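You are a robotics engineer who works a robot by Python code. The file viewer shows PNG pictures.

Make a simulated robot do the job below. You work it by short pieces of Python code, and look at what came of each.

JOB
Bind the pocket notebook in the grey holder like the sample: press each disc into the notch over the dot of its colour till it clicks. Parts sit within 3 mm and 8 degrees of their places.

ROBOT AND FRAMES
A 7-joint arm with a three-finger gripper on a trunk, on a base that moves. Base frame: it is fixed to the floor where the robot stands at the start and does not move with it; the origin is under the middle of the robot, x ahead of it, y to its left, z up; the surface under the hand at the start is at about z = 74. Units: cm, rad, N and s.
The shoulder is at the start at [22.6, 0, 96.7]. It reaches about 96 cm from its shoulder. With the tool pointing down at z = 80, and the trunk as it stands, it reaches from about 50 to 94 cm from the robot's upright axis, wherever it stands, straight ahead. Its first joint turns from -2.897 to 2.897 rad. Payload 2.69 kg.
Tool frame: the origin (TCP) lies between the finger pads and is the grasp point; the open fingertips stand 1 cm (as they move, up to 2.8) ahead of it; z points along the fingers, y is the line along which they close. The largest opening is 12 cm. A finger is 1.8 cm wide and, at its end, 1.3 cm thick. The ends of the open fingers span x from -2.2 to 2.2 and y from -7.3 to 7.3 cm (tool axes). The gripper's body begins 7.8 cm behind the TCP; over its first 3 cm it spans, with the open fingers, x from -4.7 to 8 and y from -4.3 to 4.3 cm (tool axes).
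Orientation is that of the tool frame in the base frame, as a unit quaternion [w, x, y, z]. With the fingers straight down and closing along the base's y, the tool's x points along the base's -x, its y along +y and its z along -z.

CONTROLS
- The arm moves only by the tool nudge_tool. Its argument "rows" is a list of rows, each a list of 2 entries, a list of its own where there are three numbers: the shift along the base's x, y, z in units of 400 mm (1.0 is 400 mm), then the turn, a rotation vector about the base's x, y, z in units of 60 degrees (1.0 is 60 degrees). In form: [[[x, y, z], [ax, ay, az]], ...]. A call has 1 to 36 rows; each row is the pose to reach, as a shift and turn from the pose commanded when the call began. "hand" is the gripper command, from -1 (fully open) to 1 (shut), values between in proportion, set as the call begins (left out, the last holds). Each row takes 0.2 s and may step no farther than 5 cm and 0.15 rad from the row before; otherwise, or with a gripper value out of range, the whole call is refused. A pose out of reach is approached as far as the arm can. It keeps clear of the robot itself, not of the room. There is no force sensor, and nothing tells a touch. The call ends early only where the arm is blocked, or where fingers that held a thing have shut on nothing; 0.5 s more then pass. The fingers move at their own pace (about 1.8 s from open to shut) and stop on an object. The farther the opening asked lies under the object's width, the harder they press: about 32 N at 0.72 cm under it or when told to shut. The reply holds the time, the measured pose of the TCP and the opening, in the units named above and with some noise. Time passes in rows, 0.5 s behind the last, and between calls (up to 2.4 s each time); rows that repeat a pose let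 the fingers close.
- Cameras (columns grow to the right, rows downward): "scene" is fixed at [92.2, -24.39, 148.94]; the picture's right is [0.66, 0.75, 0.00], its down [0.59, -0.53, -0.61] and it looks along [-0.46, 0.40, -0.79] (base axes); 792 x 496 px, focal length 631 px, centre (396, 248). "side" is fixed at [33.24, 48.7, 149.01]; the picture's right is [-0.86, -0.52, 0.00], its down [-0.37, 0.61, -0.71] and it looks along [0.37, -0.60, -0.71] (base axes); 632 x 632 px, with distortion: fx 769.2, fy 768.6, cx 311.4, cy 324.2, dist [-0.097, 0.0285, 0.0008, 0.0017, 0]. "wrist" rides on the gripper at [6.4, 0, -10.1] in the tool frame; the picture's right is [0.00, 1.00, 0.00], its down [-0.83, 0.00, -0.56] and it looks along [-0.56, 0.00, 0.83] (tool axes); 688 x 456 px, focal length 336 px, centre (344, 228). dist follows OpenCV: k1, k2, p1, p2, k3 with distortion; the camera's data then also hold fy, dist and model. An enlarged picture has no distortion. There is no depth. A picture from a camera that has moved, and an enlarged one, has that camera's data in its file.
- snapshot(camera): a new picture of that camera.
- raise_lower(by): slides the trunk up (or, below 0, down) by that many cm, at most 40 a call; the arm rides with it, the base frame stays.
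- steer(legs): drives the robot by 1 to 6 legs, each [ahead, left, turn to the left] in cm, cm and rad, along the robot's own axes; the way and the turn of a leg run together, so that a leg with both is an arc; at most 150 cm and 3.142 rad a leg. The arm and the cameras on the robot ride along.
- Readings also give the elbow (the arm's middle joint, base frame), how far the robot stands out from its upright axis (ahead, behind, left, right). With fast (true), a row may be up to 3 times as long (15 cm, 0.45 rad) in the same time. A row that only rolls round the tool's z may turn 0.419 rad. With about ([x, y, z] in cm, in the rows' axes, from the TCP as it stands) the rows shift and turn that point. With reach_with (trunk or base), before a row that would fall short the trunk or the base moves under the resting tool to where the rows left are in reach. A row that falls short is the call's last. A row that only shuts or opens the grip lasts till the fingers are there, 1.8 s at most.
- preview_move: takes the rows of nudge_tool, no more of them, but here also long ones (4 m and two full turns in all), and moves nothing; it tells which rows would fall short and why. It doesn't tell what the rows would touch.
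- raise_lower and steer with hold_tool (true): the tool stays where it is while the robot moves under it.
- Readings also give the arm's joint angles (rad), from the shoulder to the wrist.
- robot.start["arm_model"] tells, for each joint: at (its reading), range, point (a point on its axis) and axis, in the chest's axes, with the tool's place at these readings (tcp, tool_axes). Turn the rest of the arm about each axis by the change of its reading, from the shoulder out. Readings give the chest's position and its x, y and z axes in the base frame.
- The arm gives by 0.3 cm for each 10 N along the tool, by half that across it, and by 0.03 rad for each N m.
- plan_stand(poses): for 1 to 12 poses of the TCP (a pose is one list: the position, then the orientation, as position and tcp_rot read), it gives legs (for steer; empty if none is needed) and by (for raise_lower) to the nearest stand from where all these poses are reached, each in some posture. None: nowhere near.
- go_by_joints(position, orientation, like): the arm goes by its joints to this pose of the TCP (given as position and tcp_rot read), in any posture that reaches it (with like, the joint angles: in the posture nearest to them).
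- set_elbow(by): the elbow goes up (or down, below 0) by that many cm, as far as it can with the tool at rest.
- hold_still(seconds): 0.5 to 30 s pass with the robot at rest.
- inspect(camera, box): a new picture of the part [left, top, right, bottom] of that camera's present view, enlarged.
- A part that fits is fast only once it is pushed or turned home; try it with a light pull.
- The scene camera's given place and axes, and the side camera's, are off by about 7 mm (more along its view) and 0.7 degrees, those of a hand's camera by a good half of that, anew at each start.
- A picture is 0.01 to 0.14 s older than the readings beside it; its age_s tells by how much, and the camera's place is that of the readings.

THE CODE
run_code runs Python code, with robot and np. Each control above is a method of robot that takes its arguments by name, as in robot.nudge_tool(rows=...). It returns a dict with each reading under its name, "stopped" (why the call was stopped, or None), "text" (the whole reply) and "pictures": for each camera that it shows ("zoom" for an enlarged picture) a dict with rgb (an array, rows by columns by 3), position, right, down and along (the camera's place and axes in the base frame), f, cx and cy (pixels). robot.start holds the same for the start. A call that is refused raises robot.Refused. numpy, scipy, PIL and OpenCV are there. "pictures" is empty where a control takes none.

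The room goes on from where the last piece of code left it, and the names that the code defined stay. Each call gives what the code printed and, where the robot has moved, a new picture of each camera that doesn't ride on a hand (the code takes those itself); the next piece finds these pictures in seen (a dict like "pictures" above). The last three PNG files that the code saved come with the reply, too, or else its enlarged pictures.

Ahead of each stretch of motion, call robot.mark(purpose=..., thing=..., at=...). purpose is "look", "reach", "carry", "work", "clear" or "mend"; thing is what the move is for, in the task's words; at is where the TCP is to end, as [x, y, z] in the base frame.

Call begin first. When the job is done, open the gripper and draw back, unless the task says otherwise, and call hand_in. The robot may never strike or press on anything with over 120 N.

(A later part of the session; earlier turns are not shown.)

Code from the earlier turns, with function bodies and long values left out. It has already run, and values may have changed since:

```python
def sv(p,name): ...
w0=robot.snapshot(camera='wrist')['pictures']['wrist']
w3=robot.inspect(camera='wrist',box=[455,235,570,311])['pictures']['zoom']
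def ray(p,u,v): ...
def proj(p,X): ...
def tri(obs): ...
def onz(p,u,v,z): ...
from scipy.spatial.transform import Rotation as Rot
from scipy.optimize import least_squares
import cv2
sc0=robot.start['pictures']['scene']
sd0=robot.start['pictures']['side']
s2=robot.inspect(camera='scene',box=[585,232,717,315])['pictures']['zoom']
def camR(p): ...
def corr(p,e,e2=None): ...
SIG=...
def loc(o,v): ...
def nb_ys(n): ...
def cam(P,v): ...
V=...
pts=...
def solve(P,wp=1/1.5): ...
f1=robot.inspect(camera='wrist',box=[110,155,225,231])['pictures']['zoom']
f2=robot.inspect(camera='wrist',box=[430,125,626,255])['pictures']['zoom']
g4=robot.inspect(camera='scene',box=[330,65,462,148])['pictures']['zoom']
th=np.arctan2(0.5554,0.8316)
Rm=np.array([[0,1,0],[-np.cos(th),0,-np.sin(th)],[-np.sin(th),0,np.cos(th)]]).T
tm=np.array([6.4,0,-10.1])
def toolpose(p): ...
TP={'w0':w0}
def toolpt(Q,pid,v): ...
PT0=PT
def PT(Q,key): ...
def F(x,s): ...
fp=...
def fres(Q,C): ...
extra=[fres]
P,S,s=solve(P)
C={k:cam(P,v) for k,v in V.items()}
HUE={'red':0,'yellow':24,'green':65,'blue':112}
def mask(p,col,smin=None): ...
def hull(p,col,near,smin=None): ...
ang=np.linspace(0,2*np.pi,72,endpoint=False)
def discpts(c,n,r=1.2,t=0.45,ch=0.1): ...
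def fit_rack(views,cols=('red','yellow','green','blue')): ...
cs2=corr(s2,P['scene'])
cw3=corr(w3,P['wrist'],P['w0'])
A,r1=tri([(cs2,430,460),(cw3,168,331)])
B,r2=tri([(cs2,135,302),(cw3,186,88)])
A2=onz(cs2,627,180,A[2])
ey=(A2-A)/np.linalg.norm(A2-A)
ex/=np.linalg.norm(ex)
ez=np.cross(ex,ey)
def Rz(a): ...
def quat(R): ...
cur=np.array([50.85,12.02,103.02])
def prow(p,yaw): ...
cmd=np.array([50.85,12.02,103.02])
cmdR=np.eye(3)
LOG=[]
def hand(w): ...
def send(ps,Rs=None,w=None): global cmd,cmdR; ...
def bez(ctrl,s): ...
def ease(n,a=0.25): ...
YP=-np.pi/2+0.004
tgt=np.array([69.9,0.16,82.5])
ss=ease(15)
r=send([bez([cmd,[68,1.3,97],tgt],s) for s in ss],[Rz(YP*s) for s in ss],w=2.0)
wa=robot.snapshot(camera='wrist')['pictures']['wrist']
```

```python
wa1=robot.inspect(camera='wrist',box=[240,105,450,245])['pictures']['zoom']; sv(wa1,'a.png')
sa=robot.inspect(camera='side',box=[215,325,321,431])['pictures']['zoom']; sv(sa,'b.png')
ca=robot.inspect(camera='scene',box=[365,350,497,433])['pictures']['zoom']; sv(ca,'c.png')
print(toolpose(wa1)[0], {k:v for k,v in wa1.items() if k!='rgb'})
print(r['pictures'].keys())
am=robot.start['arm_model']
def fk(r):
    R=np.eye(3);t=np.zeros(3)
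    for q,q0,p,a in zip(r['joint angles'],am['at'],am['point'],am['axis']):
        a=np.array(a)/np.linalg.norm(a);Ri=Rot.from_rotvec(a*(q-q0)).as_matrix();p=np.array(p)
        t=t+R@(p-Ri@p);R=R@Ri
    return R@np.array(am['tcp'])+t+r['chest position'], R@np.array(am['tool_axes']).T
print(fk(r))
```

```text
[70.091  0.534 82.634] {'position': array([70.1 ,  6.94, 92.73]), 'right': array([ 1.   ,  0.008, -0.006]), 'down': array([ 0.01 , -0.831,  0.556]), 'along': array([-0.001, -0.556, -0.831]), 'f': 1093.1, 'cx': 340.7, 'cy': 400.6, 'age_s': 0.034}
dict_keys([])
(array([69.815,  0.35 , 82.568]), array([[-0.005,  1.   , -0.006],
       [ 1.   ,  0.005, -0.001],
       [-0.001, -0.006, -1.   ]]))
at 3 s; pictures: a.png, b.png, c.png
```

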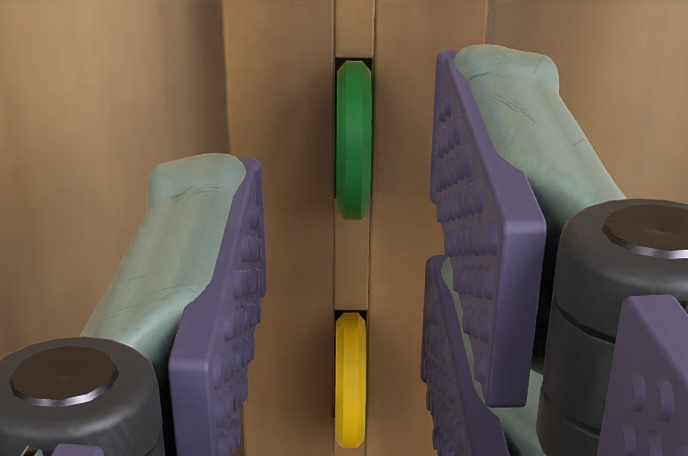

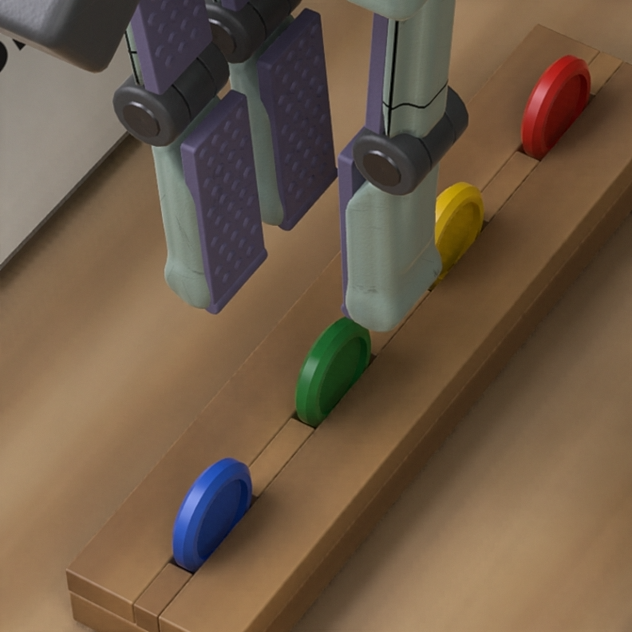

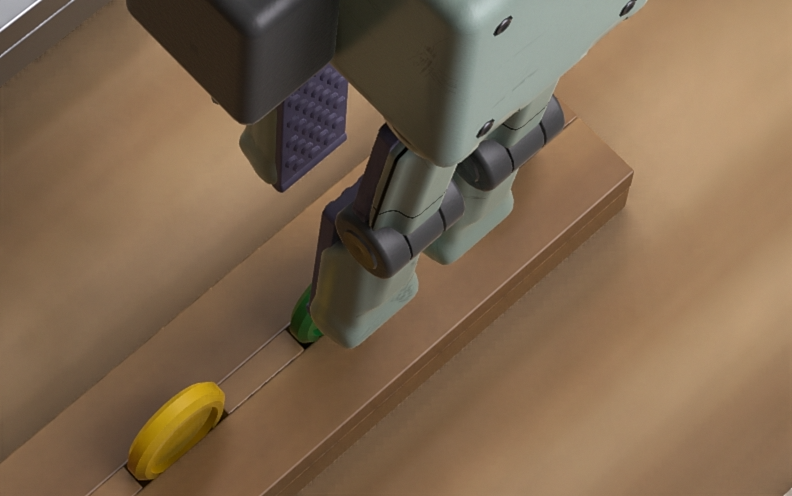

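```python
PT1=PT
def PT(Q,key):
    if key[0]=='sl':
        s=Q['sl']; return loc(Q['rk'],[key[2]*s[1]/2,(key[1]-1.5)*s[0]+key[3]*s[2]/2,0])
    return PT1(Q,key)
P['sl']=np.array([4.39,0.55,2.45])
def addpose(pid,p,rr,sig=.06):
    TP[pid]=p; P[pid]=np.zeros(6); SIG[pid]=[.5,.5,.5,.002,.002,.002]
    t=toolpose(p)[0]; m=(t*0.5+np.array(rr['position'])+(cmd if rr is not robot.start else np.array([50.85,12.02,103.02])))/2.5
    extra.append(lambda Q,C,pid=pid,t=t,m=m:(t+Q[pid][:3]-m)/sig)
addpose('wa',wa,r)
P['tip_wa']=np.zeros(2); SIG['tip_wa']=[.05,.15]
V.update(wa=(wa,'wrist','wa'),wa1=(wa1,'wrist','wa'),sa=(sa,'side',None),ca=(ca,'scene',None))
def F(x,s): return ('f','wa',x,s,2.03,2.75)
fp+=[('wa1',F(.9,-1),261,160,4),('wa1',F(-.9,-1),266,293,4),('wa1',F(2.2,1),437,52,4),('wa1',F(.4,1),430,199,4),('wa1',F(-.4,1),426,257,4),('wa1',F(-2.2,1),420,379,4),
('sa',F(2.2,1),216,314,2.5),('sa',F(.4,1),268,257,2.5),('sa',F(-.4,1),286,230,2.5),('sa',F(-2.2,1),337,176,2.5),('ca',F(-.9,-1),282,192,2.5),('ca',F(.9,-1),347,139,2.5)]
n0=len(pts)
pts+=[('wa1',('sl',2,-1,1),335,57),('wa1',('sl',2,1,1),373,57),('wa1',('sl',1,-1,1),334,310),('wa1',('sl',1,1,1),367,310),
('sa',('sl',2,1,1),295,418),('sa',('sl',2,-1,1),315,428),('sa',('sl',3,1,1),172,562),('sa',('sl',3,-1,1),193,573),('sa',('sl',0,1,1),519,151),('sa',('sl',0,-1,1),539,160),
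('ca',('sl',2,-1,-1),287,330),('ca',('sl',2,1,-1),304,349),('ca',('sl',1,-1,-1),124,467),('ca',('sl',1,1,-1),141,486),
('wa',('rk',-1,-1),317,299),('wa',('sl',3,-1,1),342.5,18),('wa',('sl',3,1,1),356,18),('sa',('rk',1,1),66,571),('sa',('rk',1,-1),538,24),('ca',('rk',1,1),634,172)]
P,S,s=solve(P)
for k in P: print(k,P[k],'+-',S[k])
C={k:cam(P,v) for k,v in V.items()}; print(fres(P,C)); print(s.fun[2*n0:2*len(pts)]*1.5)
print('tcp',toolpt(P,'wa',[0,0,0]),'tip',toolpt(P,'wa',[0,0,2.75+P['tip_wa'][1]]))
DR=fit_rack(['z4','z5','w2']); fit_rack(['sa','z5','w2','wa1'],['green'])
```

```text
scene [ 0.001 -0.046  0.413  0.001  0.005 -0.006] +- [0.273 0.306 0.236 0.004 0.004 0.002]
side [ 0.138  0.269 -0.149 -0.004 -0.014  0.001] +- [0.298 0.325 0.32  0.003 0.003 0.004]
wrist [-0.05   0.295  0.592 -0.002 -0.001  0.   ] +- [0.043 0.051 0.073 0.003 0.003 0.002]
w0 [-0.01  -0.032  0.009  0.     0.001 -0.002] +- [0.07  0.07  0.071 0.002 0.002 0.002]
nb [65.529 22.606 82.069  0.003  0.847 10.474  2.539  0.276] +- [0.075 0.084 0.101 0.003 0.019 0.043 0.014 0.026]
rk [70.032 -2.182 75.503  0.002  3.961 17.951] +- [0.068 0.069 0.111 0.003 0.03  0.062]
tip_w0 [ 0.005 -0.005] +- [0.03  0.047]
sl [4.393 0.545 2.271] +- [0.019 0.017 0.033]
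wa [-0.152 -0.244 -0.108 -0.     0.     0.   ] +- [0.056 0.056 0.057 0.002 0.002 0.002]
tip_wa [0.024 0.018] +- [0.017 0.071]
[-0.328  0.392  0.034 -0.567  0.204 -0.356  0.103 -0.541  0.224  0.126  0.436 -0.647  0.44   0.271 -0.44   0.023  0.099  0.352 -1.09  -0.414  1.002 -0.765
 -0.405  0.053 -0.193 -0.093  0.056 -0.2    0.029 -0.024  0.322  0.176  0.385 -0.47   0.485  0.03  -0.126 -0.526  1.496  0.067  0.619 -0.919 -0.379  1.07
  0.024  0.148]
[ 0.777  0.698 -1.559  0.971  1.005 -0.418 -0.893 -0.162 -1.493  0.114  0.347  0.701 -0.8    1.089  0.388  1.299 -0.069 -0.089  1.088  0.395 -1.058  0.137
 -0.052 -0.003  0.534  0.054  1.441  0.811  0.645 -0.429  0.307  0.804 -0.361  0.892 -0.058 -0.52  -0.129 -0.707  0.134 -0.534]
tcp [69.94   0.286 82.528] tip [69.923  0.284 79.761]
red [70.067 -8.764 76.025  1.167  0.505  0.021  0.015] 0.67
yellow [70.048 -4.358 76.089  1.169  0.515  0.001  0.018] 0.54
green [70.043  0.035 76.066  1.148  0.476  0.016  0.019] 0.53
blue [70.038  4.428 76.077  1.134  0.452  0.009  0.03 ] 0.57
green [70.041  0.046 76.068  1.137  0.473 -0.     0.022] 0.69
at 3 s; pictures: none, as the robot has not moved
```

```python
g=cmd+[0.11,-0.25,-3.70]
r=send([bez([cmd,g+[0,0,2.0],g],s) for s in ease(4)])
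wb=robot.inspect(camera='wrist',box=[240,105,450,245])['pictures']['zoom']; sv(wb,'a.png')
sb=robot.inspect(camera='side',box=[215,325,321,431])['pictures']['zoom']; sv(sb,'b.png')
cb=robot.inspect(camera='scene',box=[355,355,487,438])['pictures']['zoom']; sv(cb,'c.png')
print(toolpose(wb),fk(r)[0])
```

```text
cmd [70.01 -0.09 78.8 ] | stopped None
clock: 4.6
position: [70.03, 0.03, 78.77]
tcp_rot: [-0.002, 0.705, 0.709, -0.003]
grip_width: 2.03
joint angles: [0.955, 1.74, -1.545, 1.89, -1.398, 1.546, -0.641]
elbow: [46.14, -26.95, 102.78]
joints allow a turn about the tool's z of: [3.665, -2.269]
trunk travel left (down, up): [-54.4, 6.9]
robot x, y, heading: [0.37, -0.08, -0.0]
stands out: [75.2, 30.6, 30.6, 34.0]
chest position: [12.54, 0.04, 96.74]
chest axes: [[1.0, 0.0, -0.0001], [0.0, 1.0, 0.0], [0.0001, 0.0, 1.0]]
(array([70.017,  0.122, 78.885]), array([[-0.009,  1.   , -0.007],
       [ 1.   ,  0.009, -0.001],
       [-0.001, -0.007, -1.   ]])) [69.954  0.006 78.917]
at 5 s; pictures: scene, side, a.png, b.png, c.png
```

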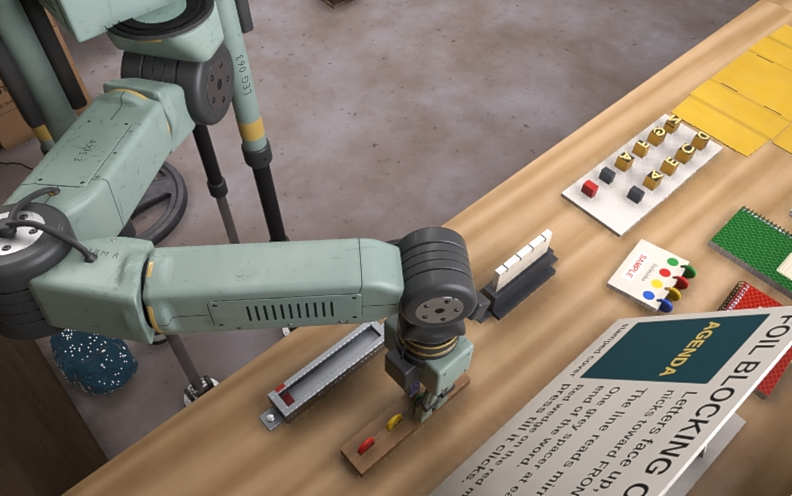

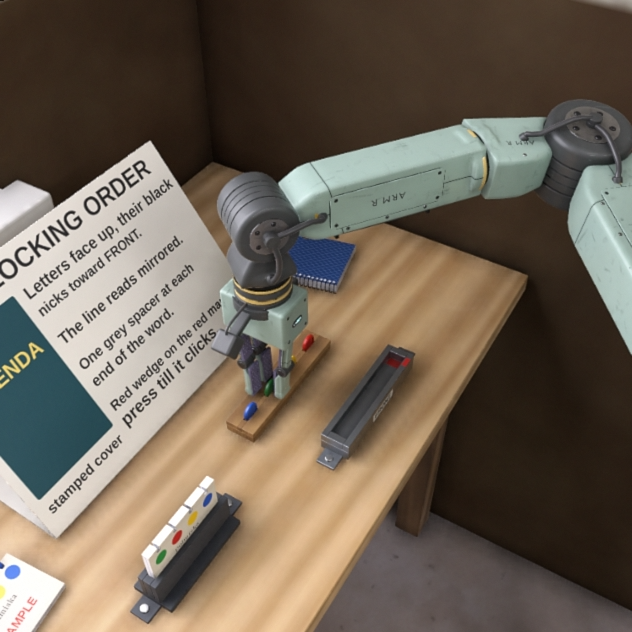

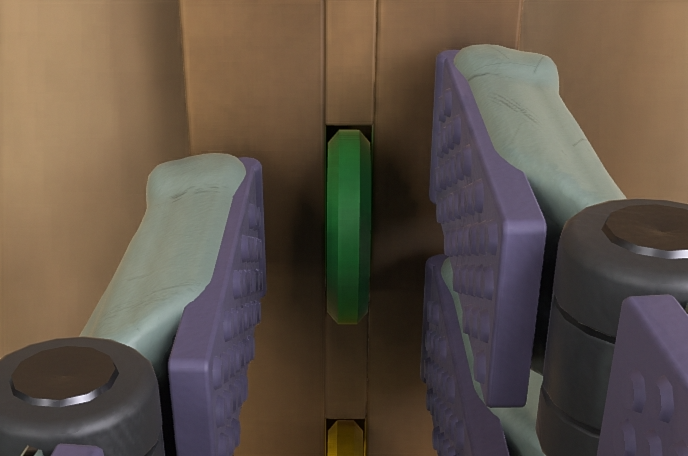

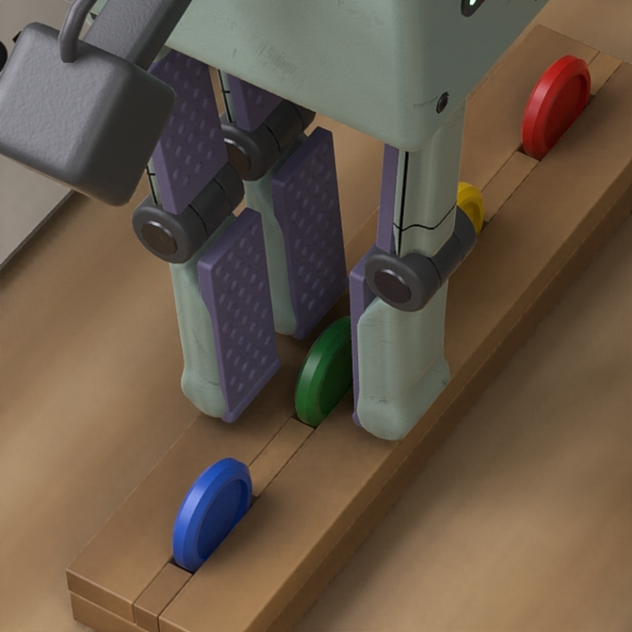

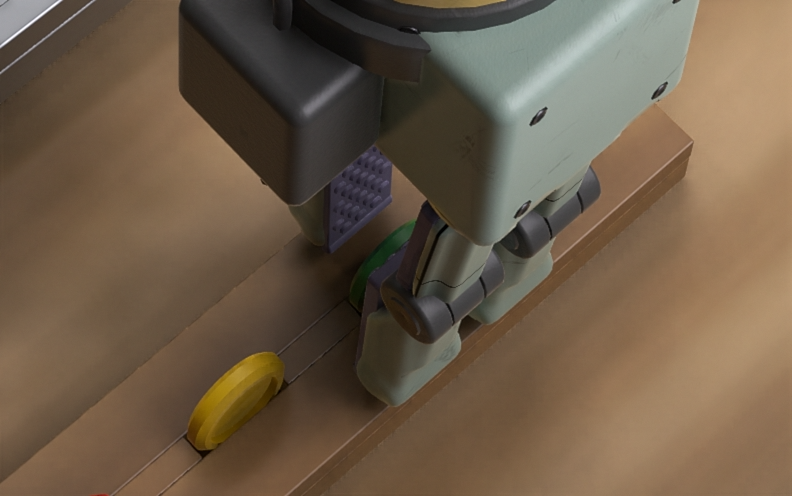

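```python
addpose('wb',wb,r); V.update(wb=(wb,'wrist','wb'),sb=(sb,'side',None),cb=(cb,'scene',None))
PT2=PT
def PT(Q,key):
    if key[0]=='f2':
        g=Q['tip_wa']; return toolpt(Q,key[1],[key[2],key[3]*(2.03/2+g[0]),2.75+g[1]])
    return PT2(Q,key)
fp+=[('sb',('f2','wb',2.2,1),230,423,2.5),('sb',('f2','wb',.4,1),281,364,2.5),('sb',('f2','wb',-.4,1),299,339,2.5),('cb',('f2','wb',-.9,-1),330,253,2.5),('cb',('f2','wb',.9,-1),393,201,2.5)]
pts+=[('wb',('sl',2,-1,1),326,125),('wb',('sl',2,1,1),373,125),('wb',('sl',1,-1,1),326,419),('wb',('sl',1,1,1),366,419)]
gG=cmd.copy()
r=send([cmd],w=0)
wc=robot.inspect(camera='wrist',box=[240,105,450,245])['pictures']['zoom']; sv(wc,'a.png')
```

```text
cmd [70.01 -0.09 78.8 ] | stopped None
clock: 5.5
position: [70.01, 0.04, 78.77]
tcp_rot: [0.002, 0.705, 0.709, -0.002]
grip_width: 0.49
joint angles: [0.955, 1.742, -1.546, 1.897, -1.405, 1.543, -0.635]
elbow: [45.54, -26.8, 102.99]
joints allow a turn about the tool's z of: [3.665, -2.269]
trunk travel left (down, up): [-54.4, 6.9]
robot x, y, heading: [0.37, -0.08, -0.0]
stands out: [75.0, 30.6, 30.6, 34.0]
chest position: [12.53, 0.04, 96.74]
chest axes: [[1.0, 0.0, 0.0], [0.0, 1.0, 0.0], [0.0, 0.0, 1.0]]
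at 6 s; pictures: scene, side, a.png
```

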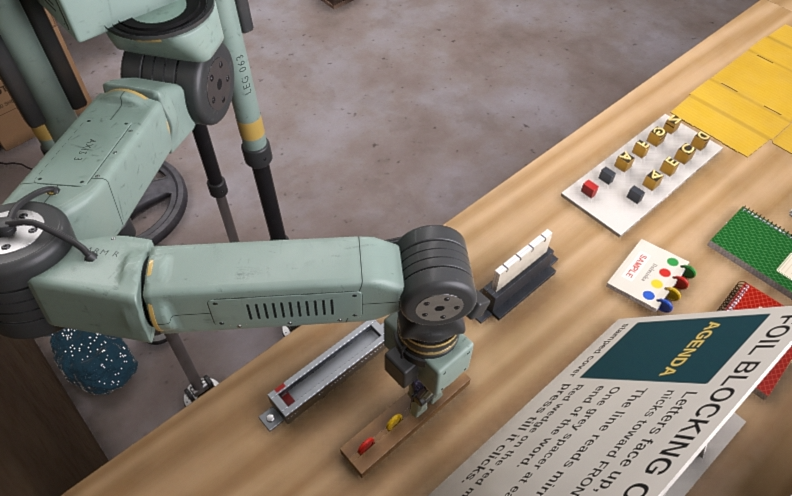

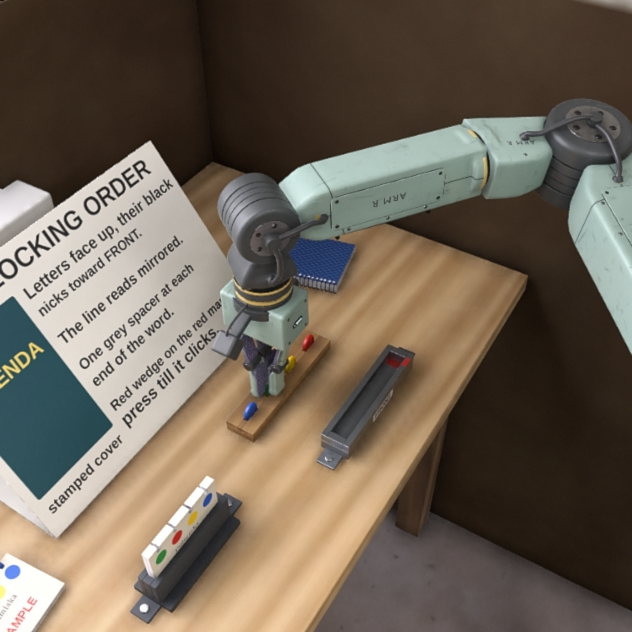

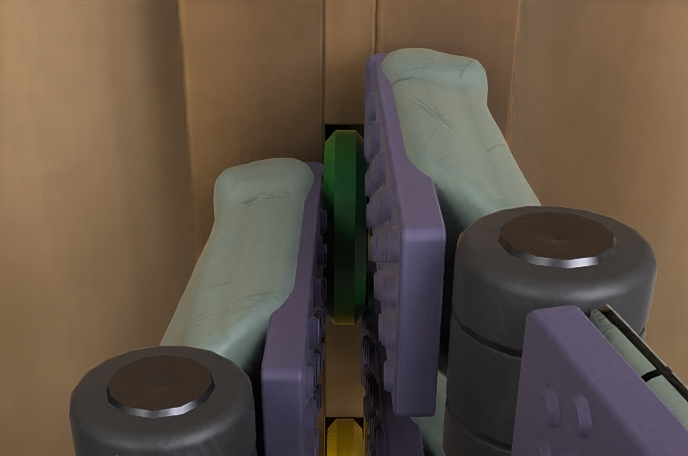

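```python
P,S,s=solve(P); print(P['nb'],P['rk'],P['sl'])
def notch(i): return loc(P['nb'],[0,(i-1.5)*P['nb'][6],0])
NI={'blue':0,'yellow':1,'red':2,'green':3}
def carry_path(a,b,n=16):
    a=np.array(a);b=np.array(b)
    t=np.arange(1,n+1)/n
    def sm(u): u=np.clip(u,0,1); return u*u*(3-2*u)
    h=sm((t-0.125)/(0.96-0.125))
    top=b[2]+2.6
    z=a[2]+(top-a[2])*sm(t/0.55)-(top-b[2])*sm((t-0.70)/0.30)
    ps=np.c_[a[0]+(b[0]-a[0])*h,a[1]+(b[1]-a[1])*h,z]
    k=np.concatenate([[0,0],ease(n-3,0.17),[1]])
    return ps,k
hov=notch(3)+[0,0,4.55]
ps,k=carry_path(cmd,hov); print(np.c_[ps,k*np.pi/2])
robot.mark(purpose='carry',thing='green disc',at=[float(a) for a in hov])
YN=0.003
r=send(ps,[Rz(YP+(YN-YP)*s) for s in k])
def looks(i):
    global wz,sz,cz
    wz=robot.inspect(camera='wrist',box=[240,105,450,245])['pictures']['zoom']; sv(wz,'a.png')
    u,v=proj(corr(sd0,P['side']),notch(i)+[0,0,1]).round(); sz=robot.inspect(camera='side',box=[int(u-50),int(v-53),int(u+56),int(v+53)])['pictures']['zoom']; sv(sz,'b.png')
    u,v=proj(corr(sc0,P['scene']),notch(i)+[0,0,1]).round(); cz=robot.inspect(camera='scene',box=[int(u-66),int(v-41),int(u+66),int(v+42)])['pictures']['zoom']; sv(cz,'c.png')
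    print('cam tool',toolpose(wz)[0],'fk',fk(r)[0]); print(toolpose(wz)[1])
looks(3)
```

```text
[65.526 22.594 82.052  0.003  0.847 10.475  2.539  0.276] [70.031 -2.2   75.481  0.003  3.959 17.957] [4.397 0.56  2.275]
[[70.01  -0.09  79.172  0.   ]
 [70.01  -0.09  80.168  0.   ]
 [69.938  0.333 81.602  0.033]
 [69.738  1.513 83.294  0.132]
 [69.432  3.318 85.058  0.276]
 [69.042  5.612 86.713  0.421]
 [68.592  8.265 88.074  0.567]
 [68.105 11.141 88.96   0.713]
 [67.601 14.107 89.202  0.858]
 [67.105 17.032 89.202  1.004]
 [66.639 19.78  89.202  1.149]
 [66.225 22.218 89.009  1.295]
 [65.886 24.215 88.379  1.439]
 [65.645 25.635 87.58   1.538]
 [65.525 26.346 86.893  1.571]
 [65.515 26.403 86.602  1.571]]
cmd [65.515 26.403 86.602] | stopped None
clock: 9.2
position: [65.45, 26.41, 86.75]
tcp_rot: [0.0, -0.001, 1.0, 0.0]
grip_width: 0.49
joint angles: [0.335, 1.778, -1.4, 1.728, -1.335, 1.703, -1.717]
elbow: [56.9, -8.44, 104.58]
joints allow a turn about the tool's z of: [4.887, -1.222]
trunk travel left (down, up): [-54.4, 6.9]
robot x, y, heading: [0.37, -0.08, -0.0]
stands out: [70.1, 30.6, 30.6, 30.6]
chest position: [12.53, 0.04, 96.74]
chest axes: [[1.0, 0.0, 0.0], [0.0, 1.0, 0.0], [0.0, 0.0, 1.0]]
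cam tool [65.483 26.622 86.785] fk [65.288 26.51  86.762]
[[-1.    -0.006 -0.001]
 [-0.006  1.    -0.002]
 [ 0.001 -0.002 -1.   ]]
at 9 s; pictures: scene, side, a.png, b.png, c.png
```

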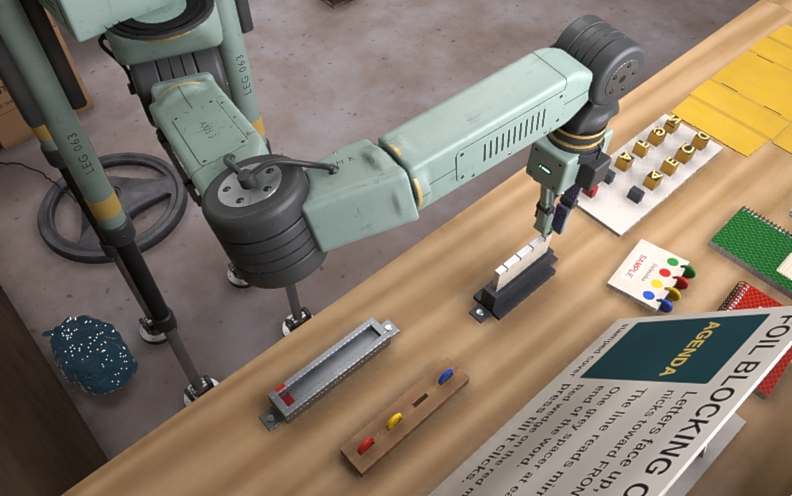

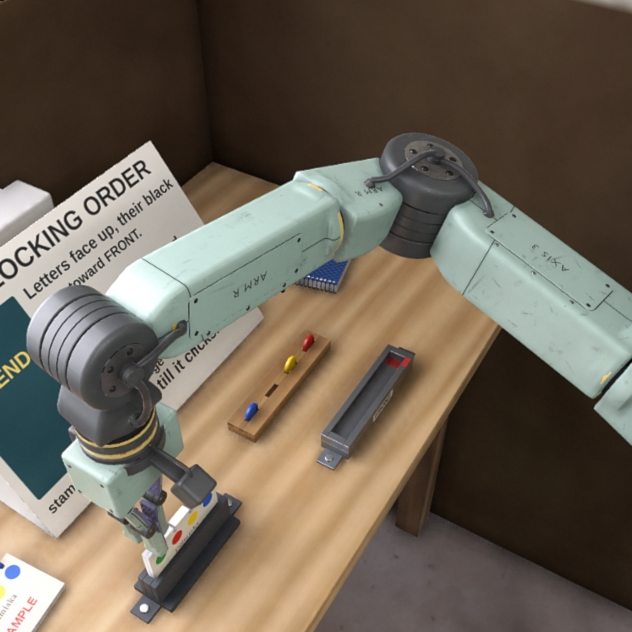

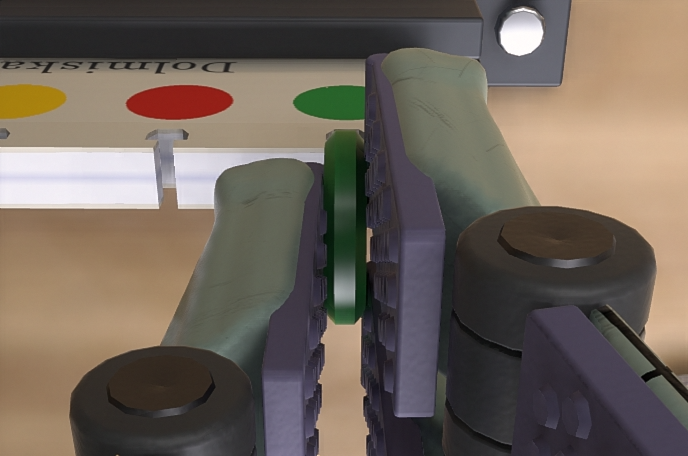

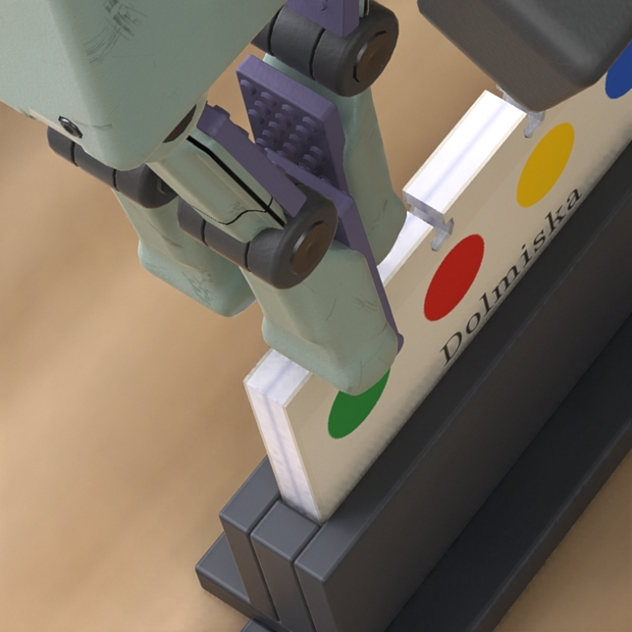

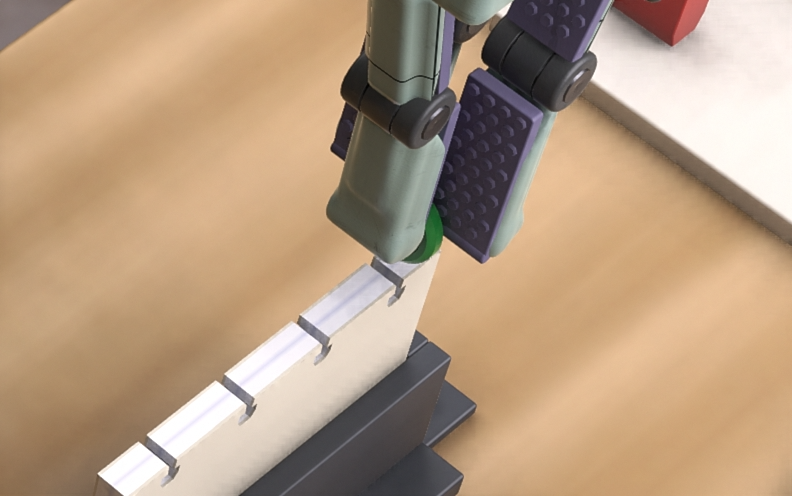

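```python
wd=robot.inspect(camera='wrist',box=[125,85,385,257])['pictures']['zoom']; sv(wd,'a.png')
wd2=robot.inspect(camera='wrist',box=[275,125,390,201])['pictures']['zoom']; sv(wd2,'b.png')
addpose('wd',wz,r); V.update(wd=(wd,'wrist','wd'),wdz=(wz,'wrist','wd'),wd2=(wd2,'wrist','wd'),sd=(sz,'side',None),cd=(cz,'scene',None))
P['tip_wd']=np.zeros(2); SIG['tip_wd']=[.05,.15]
def F(x,s): return ('f','wd',x,s,0.49,2.72)
fp+=[('cd',F(-2.2,1),484,264,2.5),('cd',F(2.2,1),330,151,2.5),('sd',F(2.2,1),403,350,3.5),('wdz',F(2.2,1),366,55,4),('wdz',F(.9,-1),323,163,4)]
n0=len(pts)
pts+=[('wdz',('nb',-1,5),153,147),('wdz',('nb',-1,6),173,147),('wdz',('nb',1,5),158,209),('wdz',('nb',1,6),178,209)]
P,S,s=solve(P)
for k in P: print(k,P[k],'+-',S[k])
C={k:cam(P,v) for k,v in V.items()}; print(fres(P,C)[-10:]); print(s.fun[2*n0:2*len(pts)]*1.5)
print('tcp',toolpt(P,'wd',[0,0,0]),'tip',toolpt(P,'wd',[0,0,2.72+P['tip_wd'][1]]),'notch',notch(3))
for j in (0,1,2,3,4): print(j,proj(C['wd'],PT(P,('nb',-1,j))),proj(C['wd'],PT(P,('nb',1,j))))
```

```text
scene [-0.021 -0.079  0.325  0.     0.005 -0.005] +- [0.253 0.298 0.188 0.004 0.003 0.002]
side [ 0.042  0.139 -0.287 -0.005 -0.013  0.001] +- [0.282 0.313 0.248 0.003 0.003 0.003]
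wrist [-0.053  0.305  0.591 -0.001 -0.001  0.001] +- [0.039 0.048 0.064 0.003 0.002 0.002]
w0 [-0.004 -0.016  0.03   0.001  0.    -0.002] +- [0.063 0.063 0.067 0.002 0.002 0.002]
nb [65.558 22.629 82.053  0.001  0.875 10.49   2.544  0.278] +- [0.047 0.047 0.076 0.003 0.016 0.034 0.012 0.016]
rk [70.04  -2.194 75.472  0.001  3.963 17.973] +- [0.047 0.049 0.082 0.002 0.028 0.047]
tip_w0 [ 0.007 -0.002] +- [0.027 0.046]
sl [4.403 0.56  2.278] +- [0.015 0.013 0.032]
wa [-0.143 -0.25  -0.113 -0.    -0.     0.   ] +- [0.044 0.044 0.044 0.002 0.002 0.002]
tip_wa [0.031 0.031] +- [0.016 0.065]
wb [ 0.013 -0.105 -0.073  0.    -0.     0.   ] +- [0.044 0.044 0.046 0.002 0.002 0.002]
wd [-0.024 -0.188 -0.1   -0.     0.    -0.   ] +- [0.048 0.05  0.051 0.002 0.002 0.002]
tip_wd [ 0.022 -0.025] +- [0.025 0.079]
[-0.509  0.373 -0.049 -0.053  0.153 -1.006  0.95  -0.415  0.194 -0.077]
[-0.525  1.271 -0.295  1.357  0.162 -1.532 -0.241 -1.448]
tcp [65.454 26.427 86.683] tip [65.451 26.421 83.987] notch [65.553 26.446 82.053]
0 [ 49.726 172.209] [ 66.152 220.342]
1 [125.901 172.534] [139.94  220.658]
2 [142.331 172.604] [155.856 220.726]
3 [276.236 173.175] [285.567 221.282]
4 [292.669 173.245] [301.485 221.35 ]
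at 9 s; pictures: a.png, b.png
```

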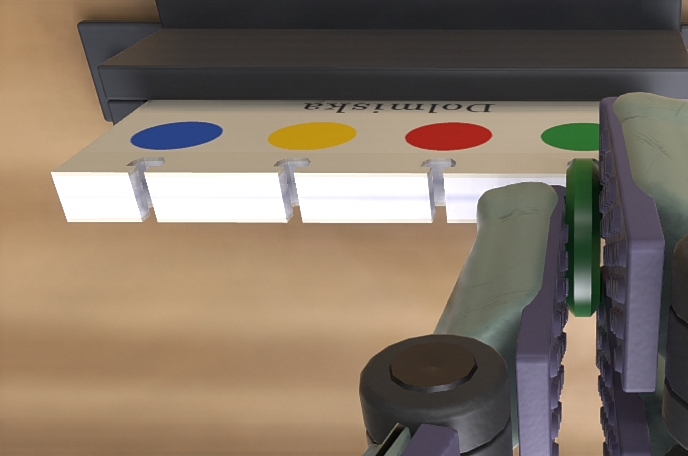

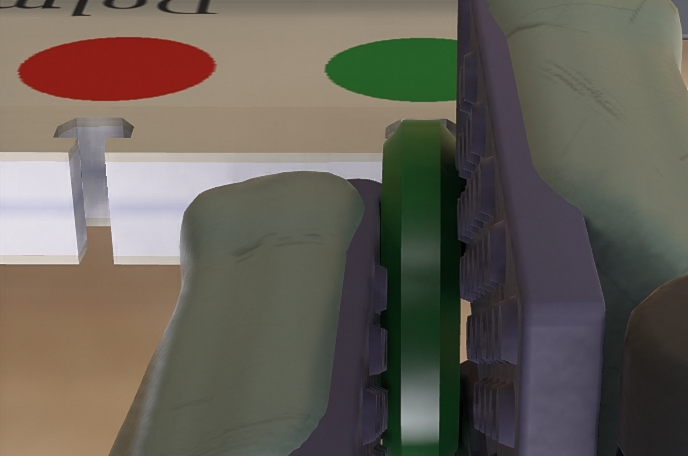

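```python
pts+=[('wd',('nb',a,j),u,v) for a,j,u,v in[(-1,0,52,172),(1,0,68,221),(-1,1,128,172),(1,1,142,221.5),(-1,2,144,172),(1,2,157,221.5),(-1,3,277,172.5),(1,3,287,222),(-1,4,294,173),(1,4,302,222)]]
P,S,s=solve(P); C={k:cam(P,v) for k,v in V.items()}
tip=toolpt(P,'wd',[0,0,2.72+P['tip_wd'][1]]); print('tip',tip,'notch',notch(3),P['nb'])
def onx(p,u,v,x):
    o,d=ray(p,u,v);return o+d*(x-o[0])/d[0]
xf=P['nb'][0]-P['nb'][4]/2
print('notch floor',onx(C['wd2'],97,118,xf),'head',onx(C['wd2'],54,137,xf),onx(C['wd2'],131,137,xf),'green head',onx(C['wd2'],421,122,xf))
d=notch(3)-tip; a=cmd.copy(); xy=a[:2]+d[:2]
zhome=a[2]+d[2]+0.48; print('zhome',zhome)
robot.mark(purpose='work',thing='green disc',at=[float(xy[0]),float(xy[1]),float(zhome)])
r=send([[*xy,z] for z in np.linspace(a[2],zhome-0.45,8)[1:]])
looks(3)
```

```text
tip [65.445 26.421 83.982] notch [65.555 26.438 82.041] [65.561 22.627 82.041  0.002  0.885 10.485  2.541  0.276]
notch floor [65.118 23.876 81.28 ] head [65.118 23.604 81.702] [65.118 24.191 81.693] green head [65.118 26.41  81.331]
zhome 85.14107691947014
cmd [65.625 26.419 84.691] | stopped None
clock: 10.9
position: [65.58, 26.51, 85.36]
tcp_rot: [0.002, -0.001, 1.0, 0.002]
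grip_width: 0.49
joint angles: [0.337, 1.759, -1.422, 1.738, -1.36, 1.682, -1.716]
elbow: [56.96, -8.61, 104.09]
joints allow a turn about the tool's z of: [4.887, -1.222]
trunk travel left (down, up): [-54.4, 6.9]
robot x, y, heading: [0.37, -0.08, -0.0]
stands out: [70.2, 30.6, 30.6, 30.6]
chest position: [12.46, -0.08, 96.69]
chest axes: [[1.0, 0.0, 0.0009], [0.0, 1.0, 0.0004], [-0.0009, -0.0004, 1.0]]
cam tool [65.748 26.605 85.408] fk [65.445 26.412 85.19 ]
[[-1.    -0.007  0.003]
 [-0.007  1.     0.   ]
 [-0.003  0.    -1.   ]]
at 11 s; pictures: scene, side, a.png, b.png, c.png
```

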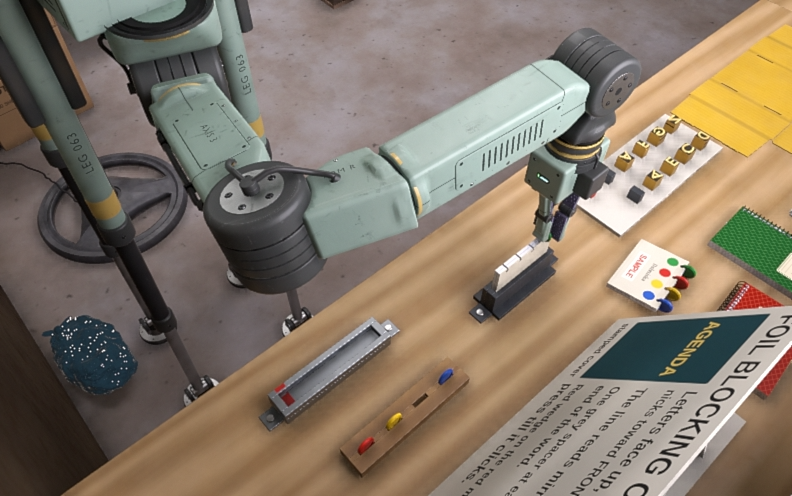

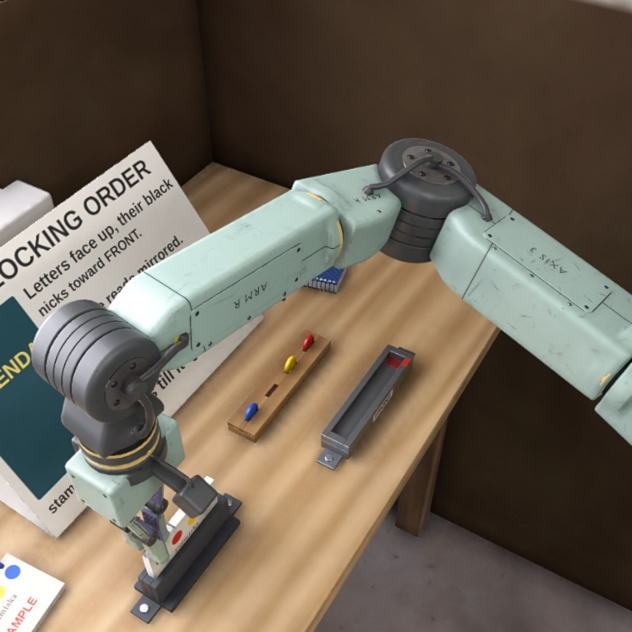

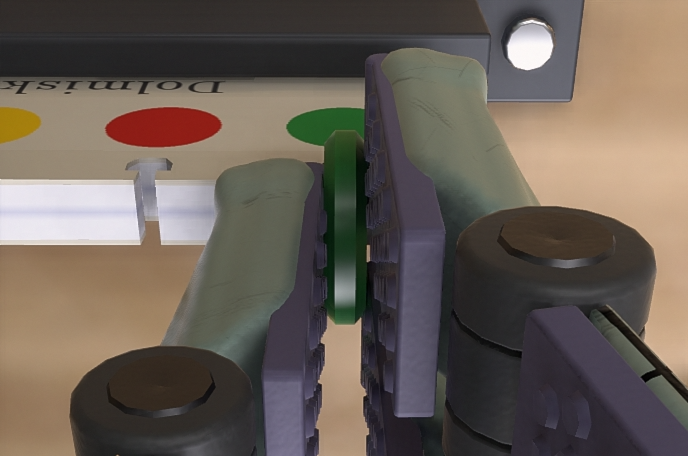

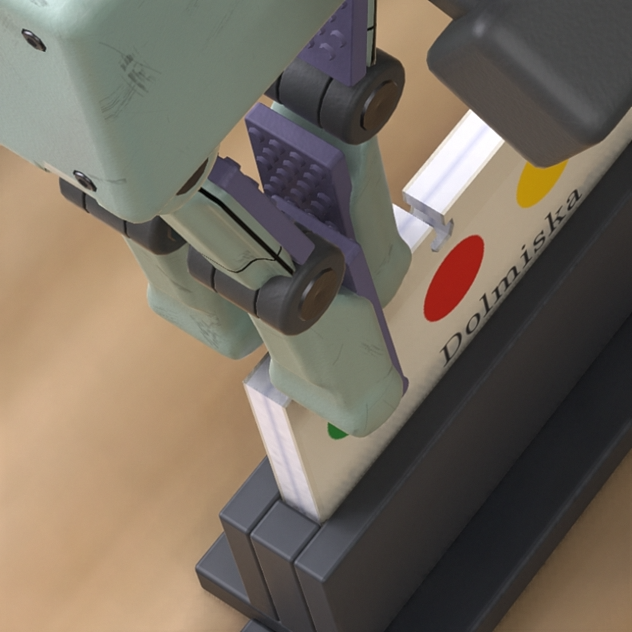

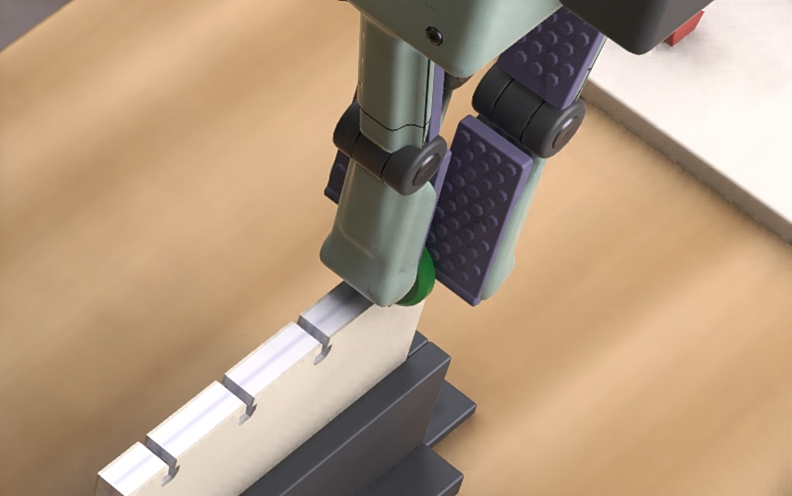

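```python
def shift_of(A,B,box):
    x0,y0,x1,y1=box
    a=cv2.cvtColor(A['rgb'],cv2.COLOR_RGB2GRAY).astype(np.float32);b=cv2.cvtColor(B['rgb'],cv2.COLOR_RGB2GRAY).astype(np.float32)
    m=cv2.matchTemplate(b,a[y0:y1,x0:x1],cv2.TM_CCOEFF_NORMED); j,i=np.unravel_index(m.argmax(),m.shape)
    sp=lambda l,c,r:(l-r)/(2*(l-2*c+r))
    return np.array([i+sp(*m[j,i-1:i+2])-x0,j+sp(*m[j-1:j+2,i])-y0]),m.max()
cref,sref=V['cd'][0],V['sd'][0]; tipref=tip.copy()
def tipnow():
    d1,q1=shift_of(cref,cz,(450,110,520,225)); d2,q2=shift_of(sref,sz,(270,235,370,345))
    X1=tipref+[1.3,.25,1.8]; X2=tipref+[-1.5,1.3,2.0]
    c1,c0=corr(cz,P['scene']),corr(cref,P['scene']); s1_,s0_=corr(sz,P['side']),corr(sref,P['side'])
    o=least_squares(lambda t:np.r_[proj(c1,X1+t)-proj(c0,X1)-d1,proj(s1_,X2+t)-proj(s0_,X2)-d2],np.zeros(3))
    print('match',q1,q2,o.fun); return tipref+o.x
print('tip-notch',tipnow()-notch(3))
# disc in the tool frame, from the wrist outline
def disc_in_tool(p,col,R=None):
    q=corr(p,P['wrist']); t,Rt=toolpose(p); H=hull(p,col,np.array([345,240]))
    m=mask(p,col)[:,338:352].mean(1); ys=np.where(m>.5)[0]; return ys.min(),ys.max()
print(disc_in_tool(wb,'green'),disc_in_tool(wc,'green'))
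for nm,p,pid,v0,v1 in(('wa',wa1,'wa',60.5,219.5),('wb',wb,'wb',129.5,324.5)):
    q=corr(p,P['wrist'],P[pid]); o,d0=ray(q,350,v0); _,d1=ray(q,350,v1); dm=(d0+d1)/np.linalg.norm(d0+d1)
    yc=loc(P['rk'],[0,0.5*P['sl'][0],0])[1]; L=(yc-o[1])/dm[1]; print(nm,'centre',o+L*dm,'radius',L*np.sin(np.arccos(d0@d1)/2))
print('tip at grasp',toolpt(P,'wb',[0,0,2.72+P['tip_wd'][1]]))
cs2=corr(s2,P['scene']); cw3=corr(w3,P['wrist'],P['w0'])
A,r1=tri([(cs2,430,460),(cw3,168,331)]); B,r2=tri([(cs2,135,302),(cw3,186,88)])
A2=onz(cs2,627,180,A[2]); ey=(A2-A)/np.linalg.norm(A2-A); ex=A-B; ex-=ey*(ex@ey); ex/=np.linalg.norm(ex); ez=np.cross(ex,ey); print(A,B,np.linalg.norm(A2-A))
for i,col in enumerate(['blue','yellow','red','green']):
    c0=(A+A2)/2+ey*(2.541*(i-1.5))+ex*0.45-ez*0.43; p=cs2
    H=hull(p,col,proj(p,c0+ex*.5)); aa=np.linspace(-np.pi,np.pi,48,endpoint=False); D=np.stack([np.cos(aa),np.sin(aa)])
    X=discpts(c0,ey); Xs=X[(proj(p,X)@D).argmax(0)]-A; ok=(Xs@ex>0.25)|(Xs@ez>0.1); D=D[:,ok]; h=(H@D).max(0)
    o=least_squares(lambda x:(proj(p,discpts(c0+ex*x[0]+ez*x[1],ey,x[2],.5))@D).max(0)-h,[0,0,1.15],loss='soft_l1'); print(col,o.x+[.45,0,0],o.fun.std())
```

```text
match 0.98529077 0.9908425 [-0.194 -0.008 -0.142 -0.006]
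tip-notch [-0.007  0.033  0.431]
(np.int64(132), np.int64(319)) (np.int64(133), np.int64(311))
wa centre [69.991  0.006 75.976] radius 1.1972526063269884
wb centre [70.061  0.006 75.986] radius 1.204903621382364
tip at grasp [70.011  0.019 76.092]
[81.52 33.41 75.36] [74.2  32.38 74.7 ] 10.483398772658997
blue [0.473 0.065 1.131] 0.7913898872012832
yellow [0.482 0.047 1.16 ] 0.6523441909045
red [0.471 0.048 1.154] 0.6220604940383662
green [0.471 0.036 1.139] 0.7288462030548685
at 11 s; pictures: none, as the robot has not moved
```

```python
r=send([cmd+[0,0,-0.22],cmd+[0,0,-0.44]])
looks(3); print('tip-notch',tipnow()-notch(3))
```

```text
cmd [65.625 26.419 84.251] | stopped None
clock: 11.5
position: [65.53, 26.49, 85.36]
tcp_rot: [0.003, -0.001, 1.0, 0.002]
grip_width: 0.49
joint angles: [0.342, 1.759, -1.421, 1.744, -1.363, 1.677, -1.716]
elbow: [57.08, -8.55, 103.95]
joints allow a turn about the tool's z of: [4.887, -1.222]
trunk travel left (down, up): [-54.4, 6.9]
robot x, y, heading: [0.37, -0.08, -0.0]
stands out: [70.2, 30.6, 30.6, 30.6]
chest position: [12.43, -0.07, 96.69]
chest axes: [[1.0, 0.0002, 0.0013], [-0.0002, 1.0, 0.0004], [-0.0013, -0.0004, 1.0]]
cam tool [65.569 26.561 85.384] fk [65.438 26.357 85.186]
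[[-1.    -0.007  0.007]
 [-0.007  1.     0.005]
 [-0.007  0.005 -1.   ]]
match 0.9843648 0.98861945 [-0.43  -0.018 -0.313 -0.013]
tip-notch [-0.061  0.013  0.44 ]
at 12 s; pictures: scene, side, a.png, b.png, c.png
```

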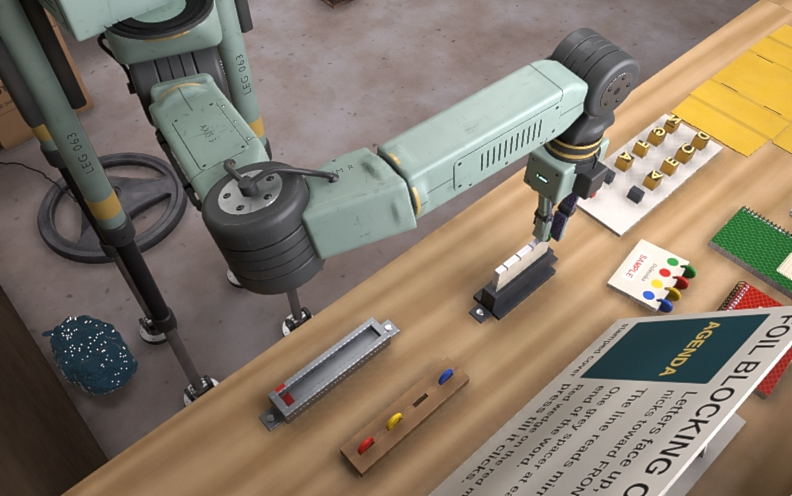

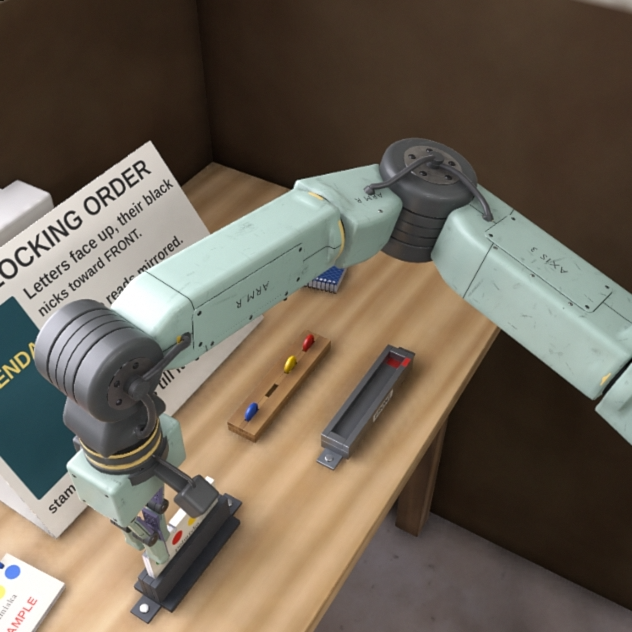

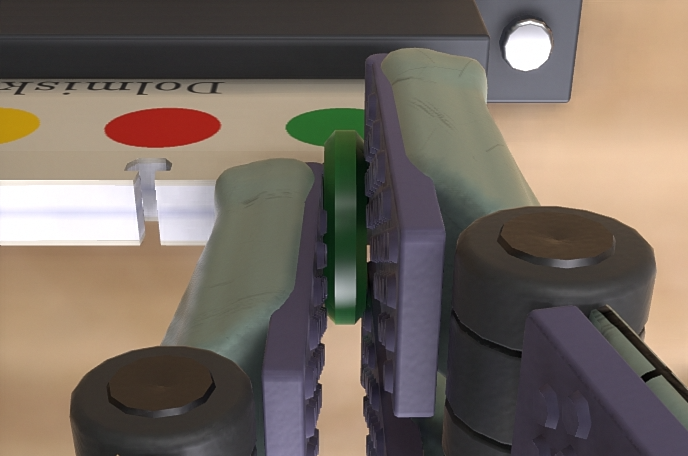

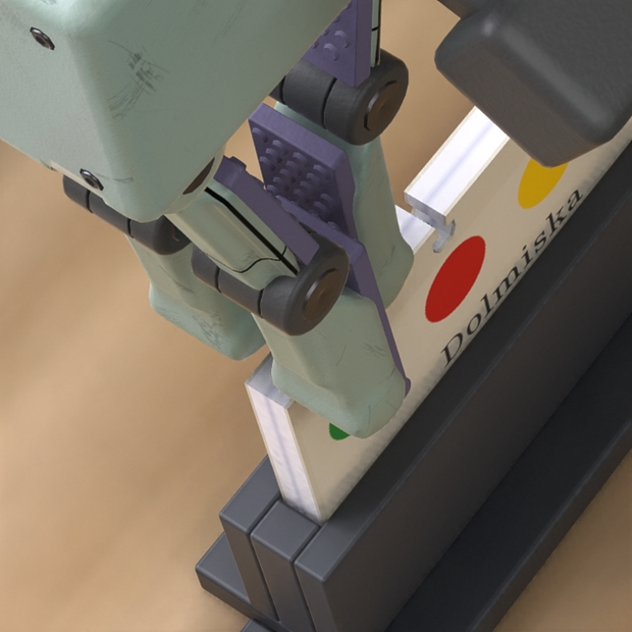

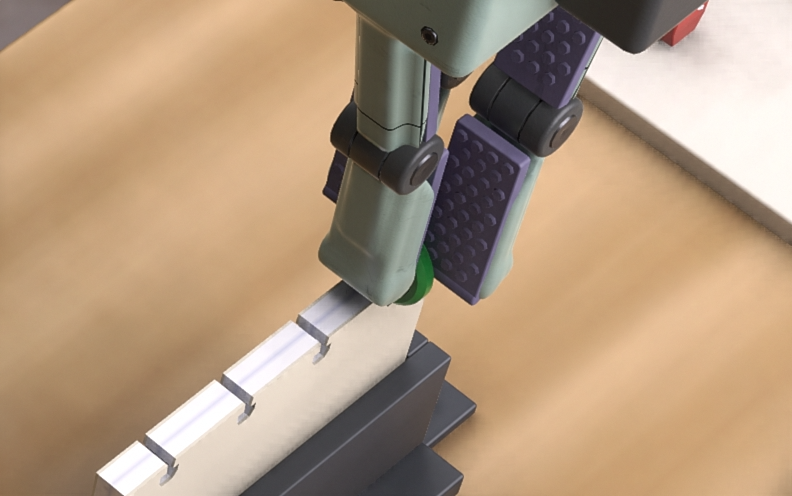

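```python
wpress=wz
r=send([[*xy,84.8],[*xy,85.1],[*xy,85.33]])
looks(3); print('tip-notch',tipnow()-notch(3))
print('notebook in wrist view',shift_of(wpress,wz,(100,100,210,250)),'in scene',shift_of(cref,cz,(290,325,345,375)))
```

```text
cmd [65.625 26.419 85.33 ] | stopped None
clock: 12.3
position: [65.57, 26.5, 85.37]
tcp_rot: [0.001, -0.001, 1.0, 0.0]
grip_width: 0.49
joint angles: [0.339, 1.763, -1.421, 1.74, -1.356, 1.682, -1.714]
elbow: [57.0, -8.45, 104.25]
joints allow a turn about the tool's z of: [4.887, -1.222]
trunk travel left (down, up): [-54.4, 6.9]
robot x, y, heading: [0.37, -0.08, -0.0]
stands out: [70.2, 30.6, 30.6, 30.6]
chest position: [12.55, -0.03, 96.64]
chest axes: [[1.0, -0.0001, 0.0], [0.0001, 1.0, 0.0], [0.0, 0.0, 1.0]]
cam tool [65.669 26.746 85.302] fk [65.472 26.401 85.291]
[[-1.    -0.006  0.002]
 [-0.006  1.    -0.   ]
 [-0.002 -0.    -1.   ]]
match 0.98607236 0.9916155 [0.047 0.002 0.034 0.001]
tip-notch [-0.016  0.016  0.446]
notebook in wrist view (array([ 0.388, -0.159]), np.float32(0.9934832)) in scene (array([-0.749, -0.391]), np.float32(0.9757267))
at 12 s; pictures: scene, side, a.png, b.png, c.png
```

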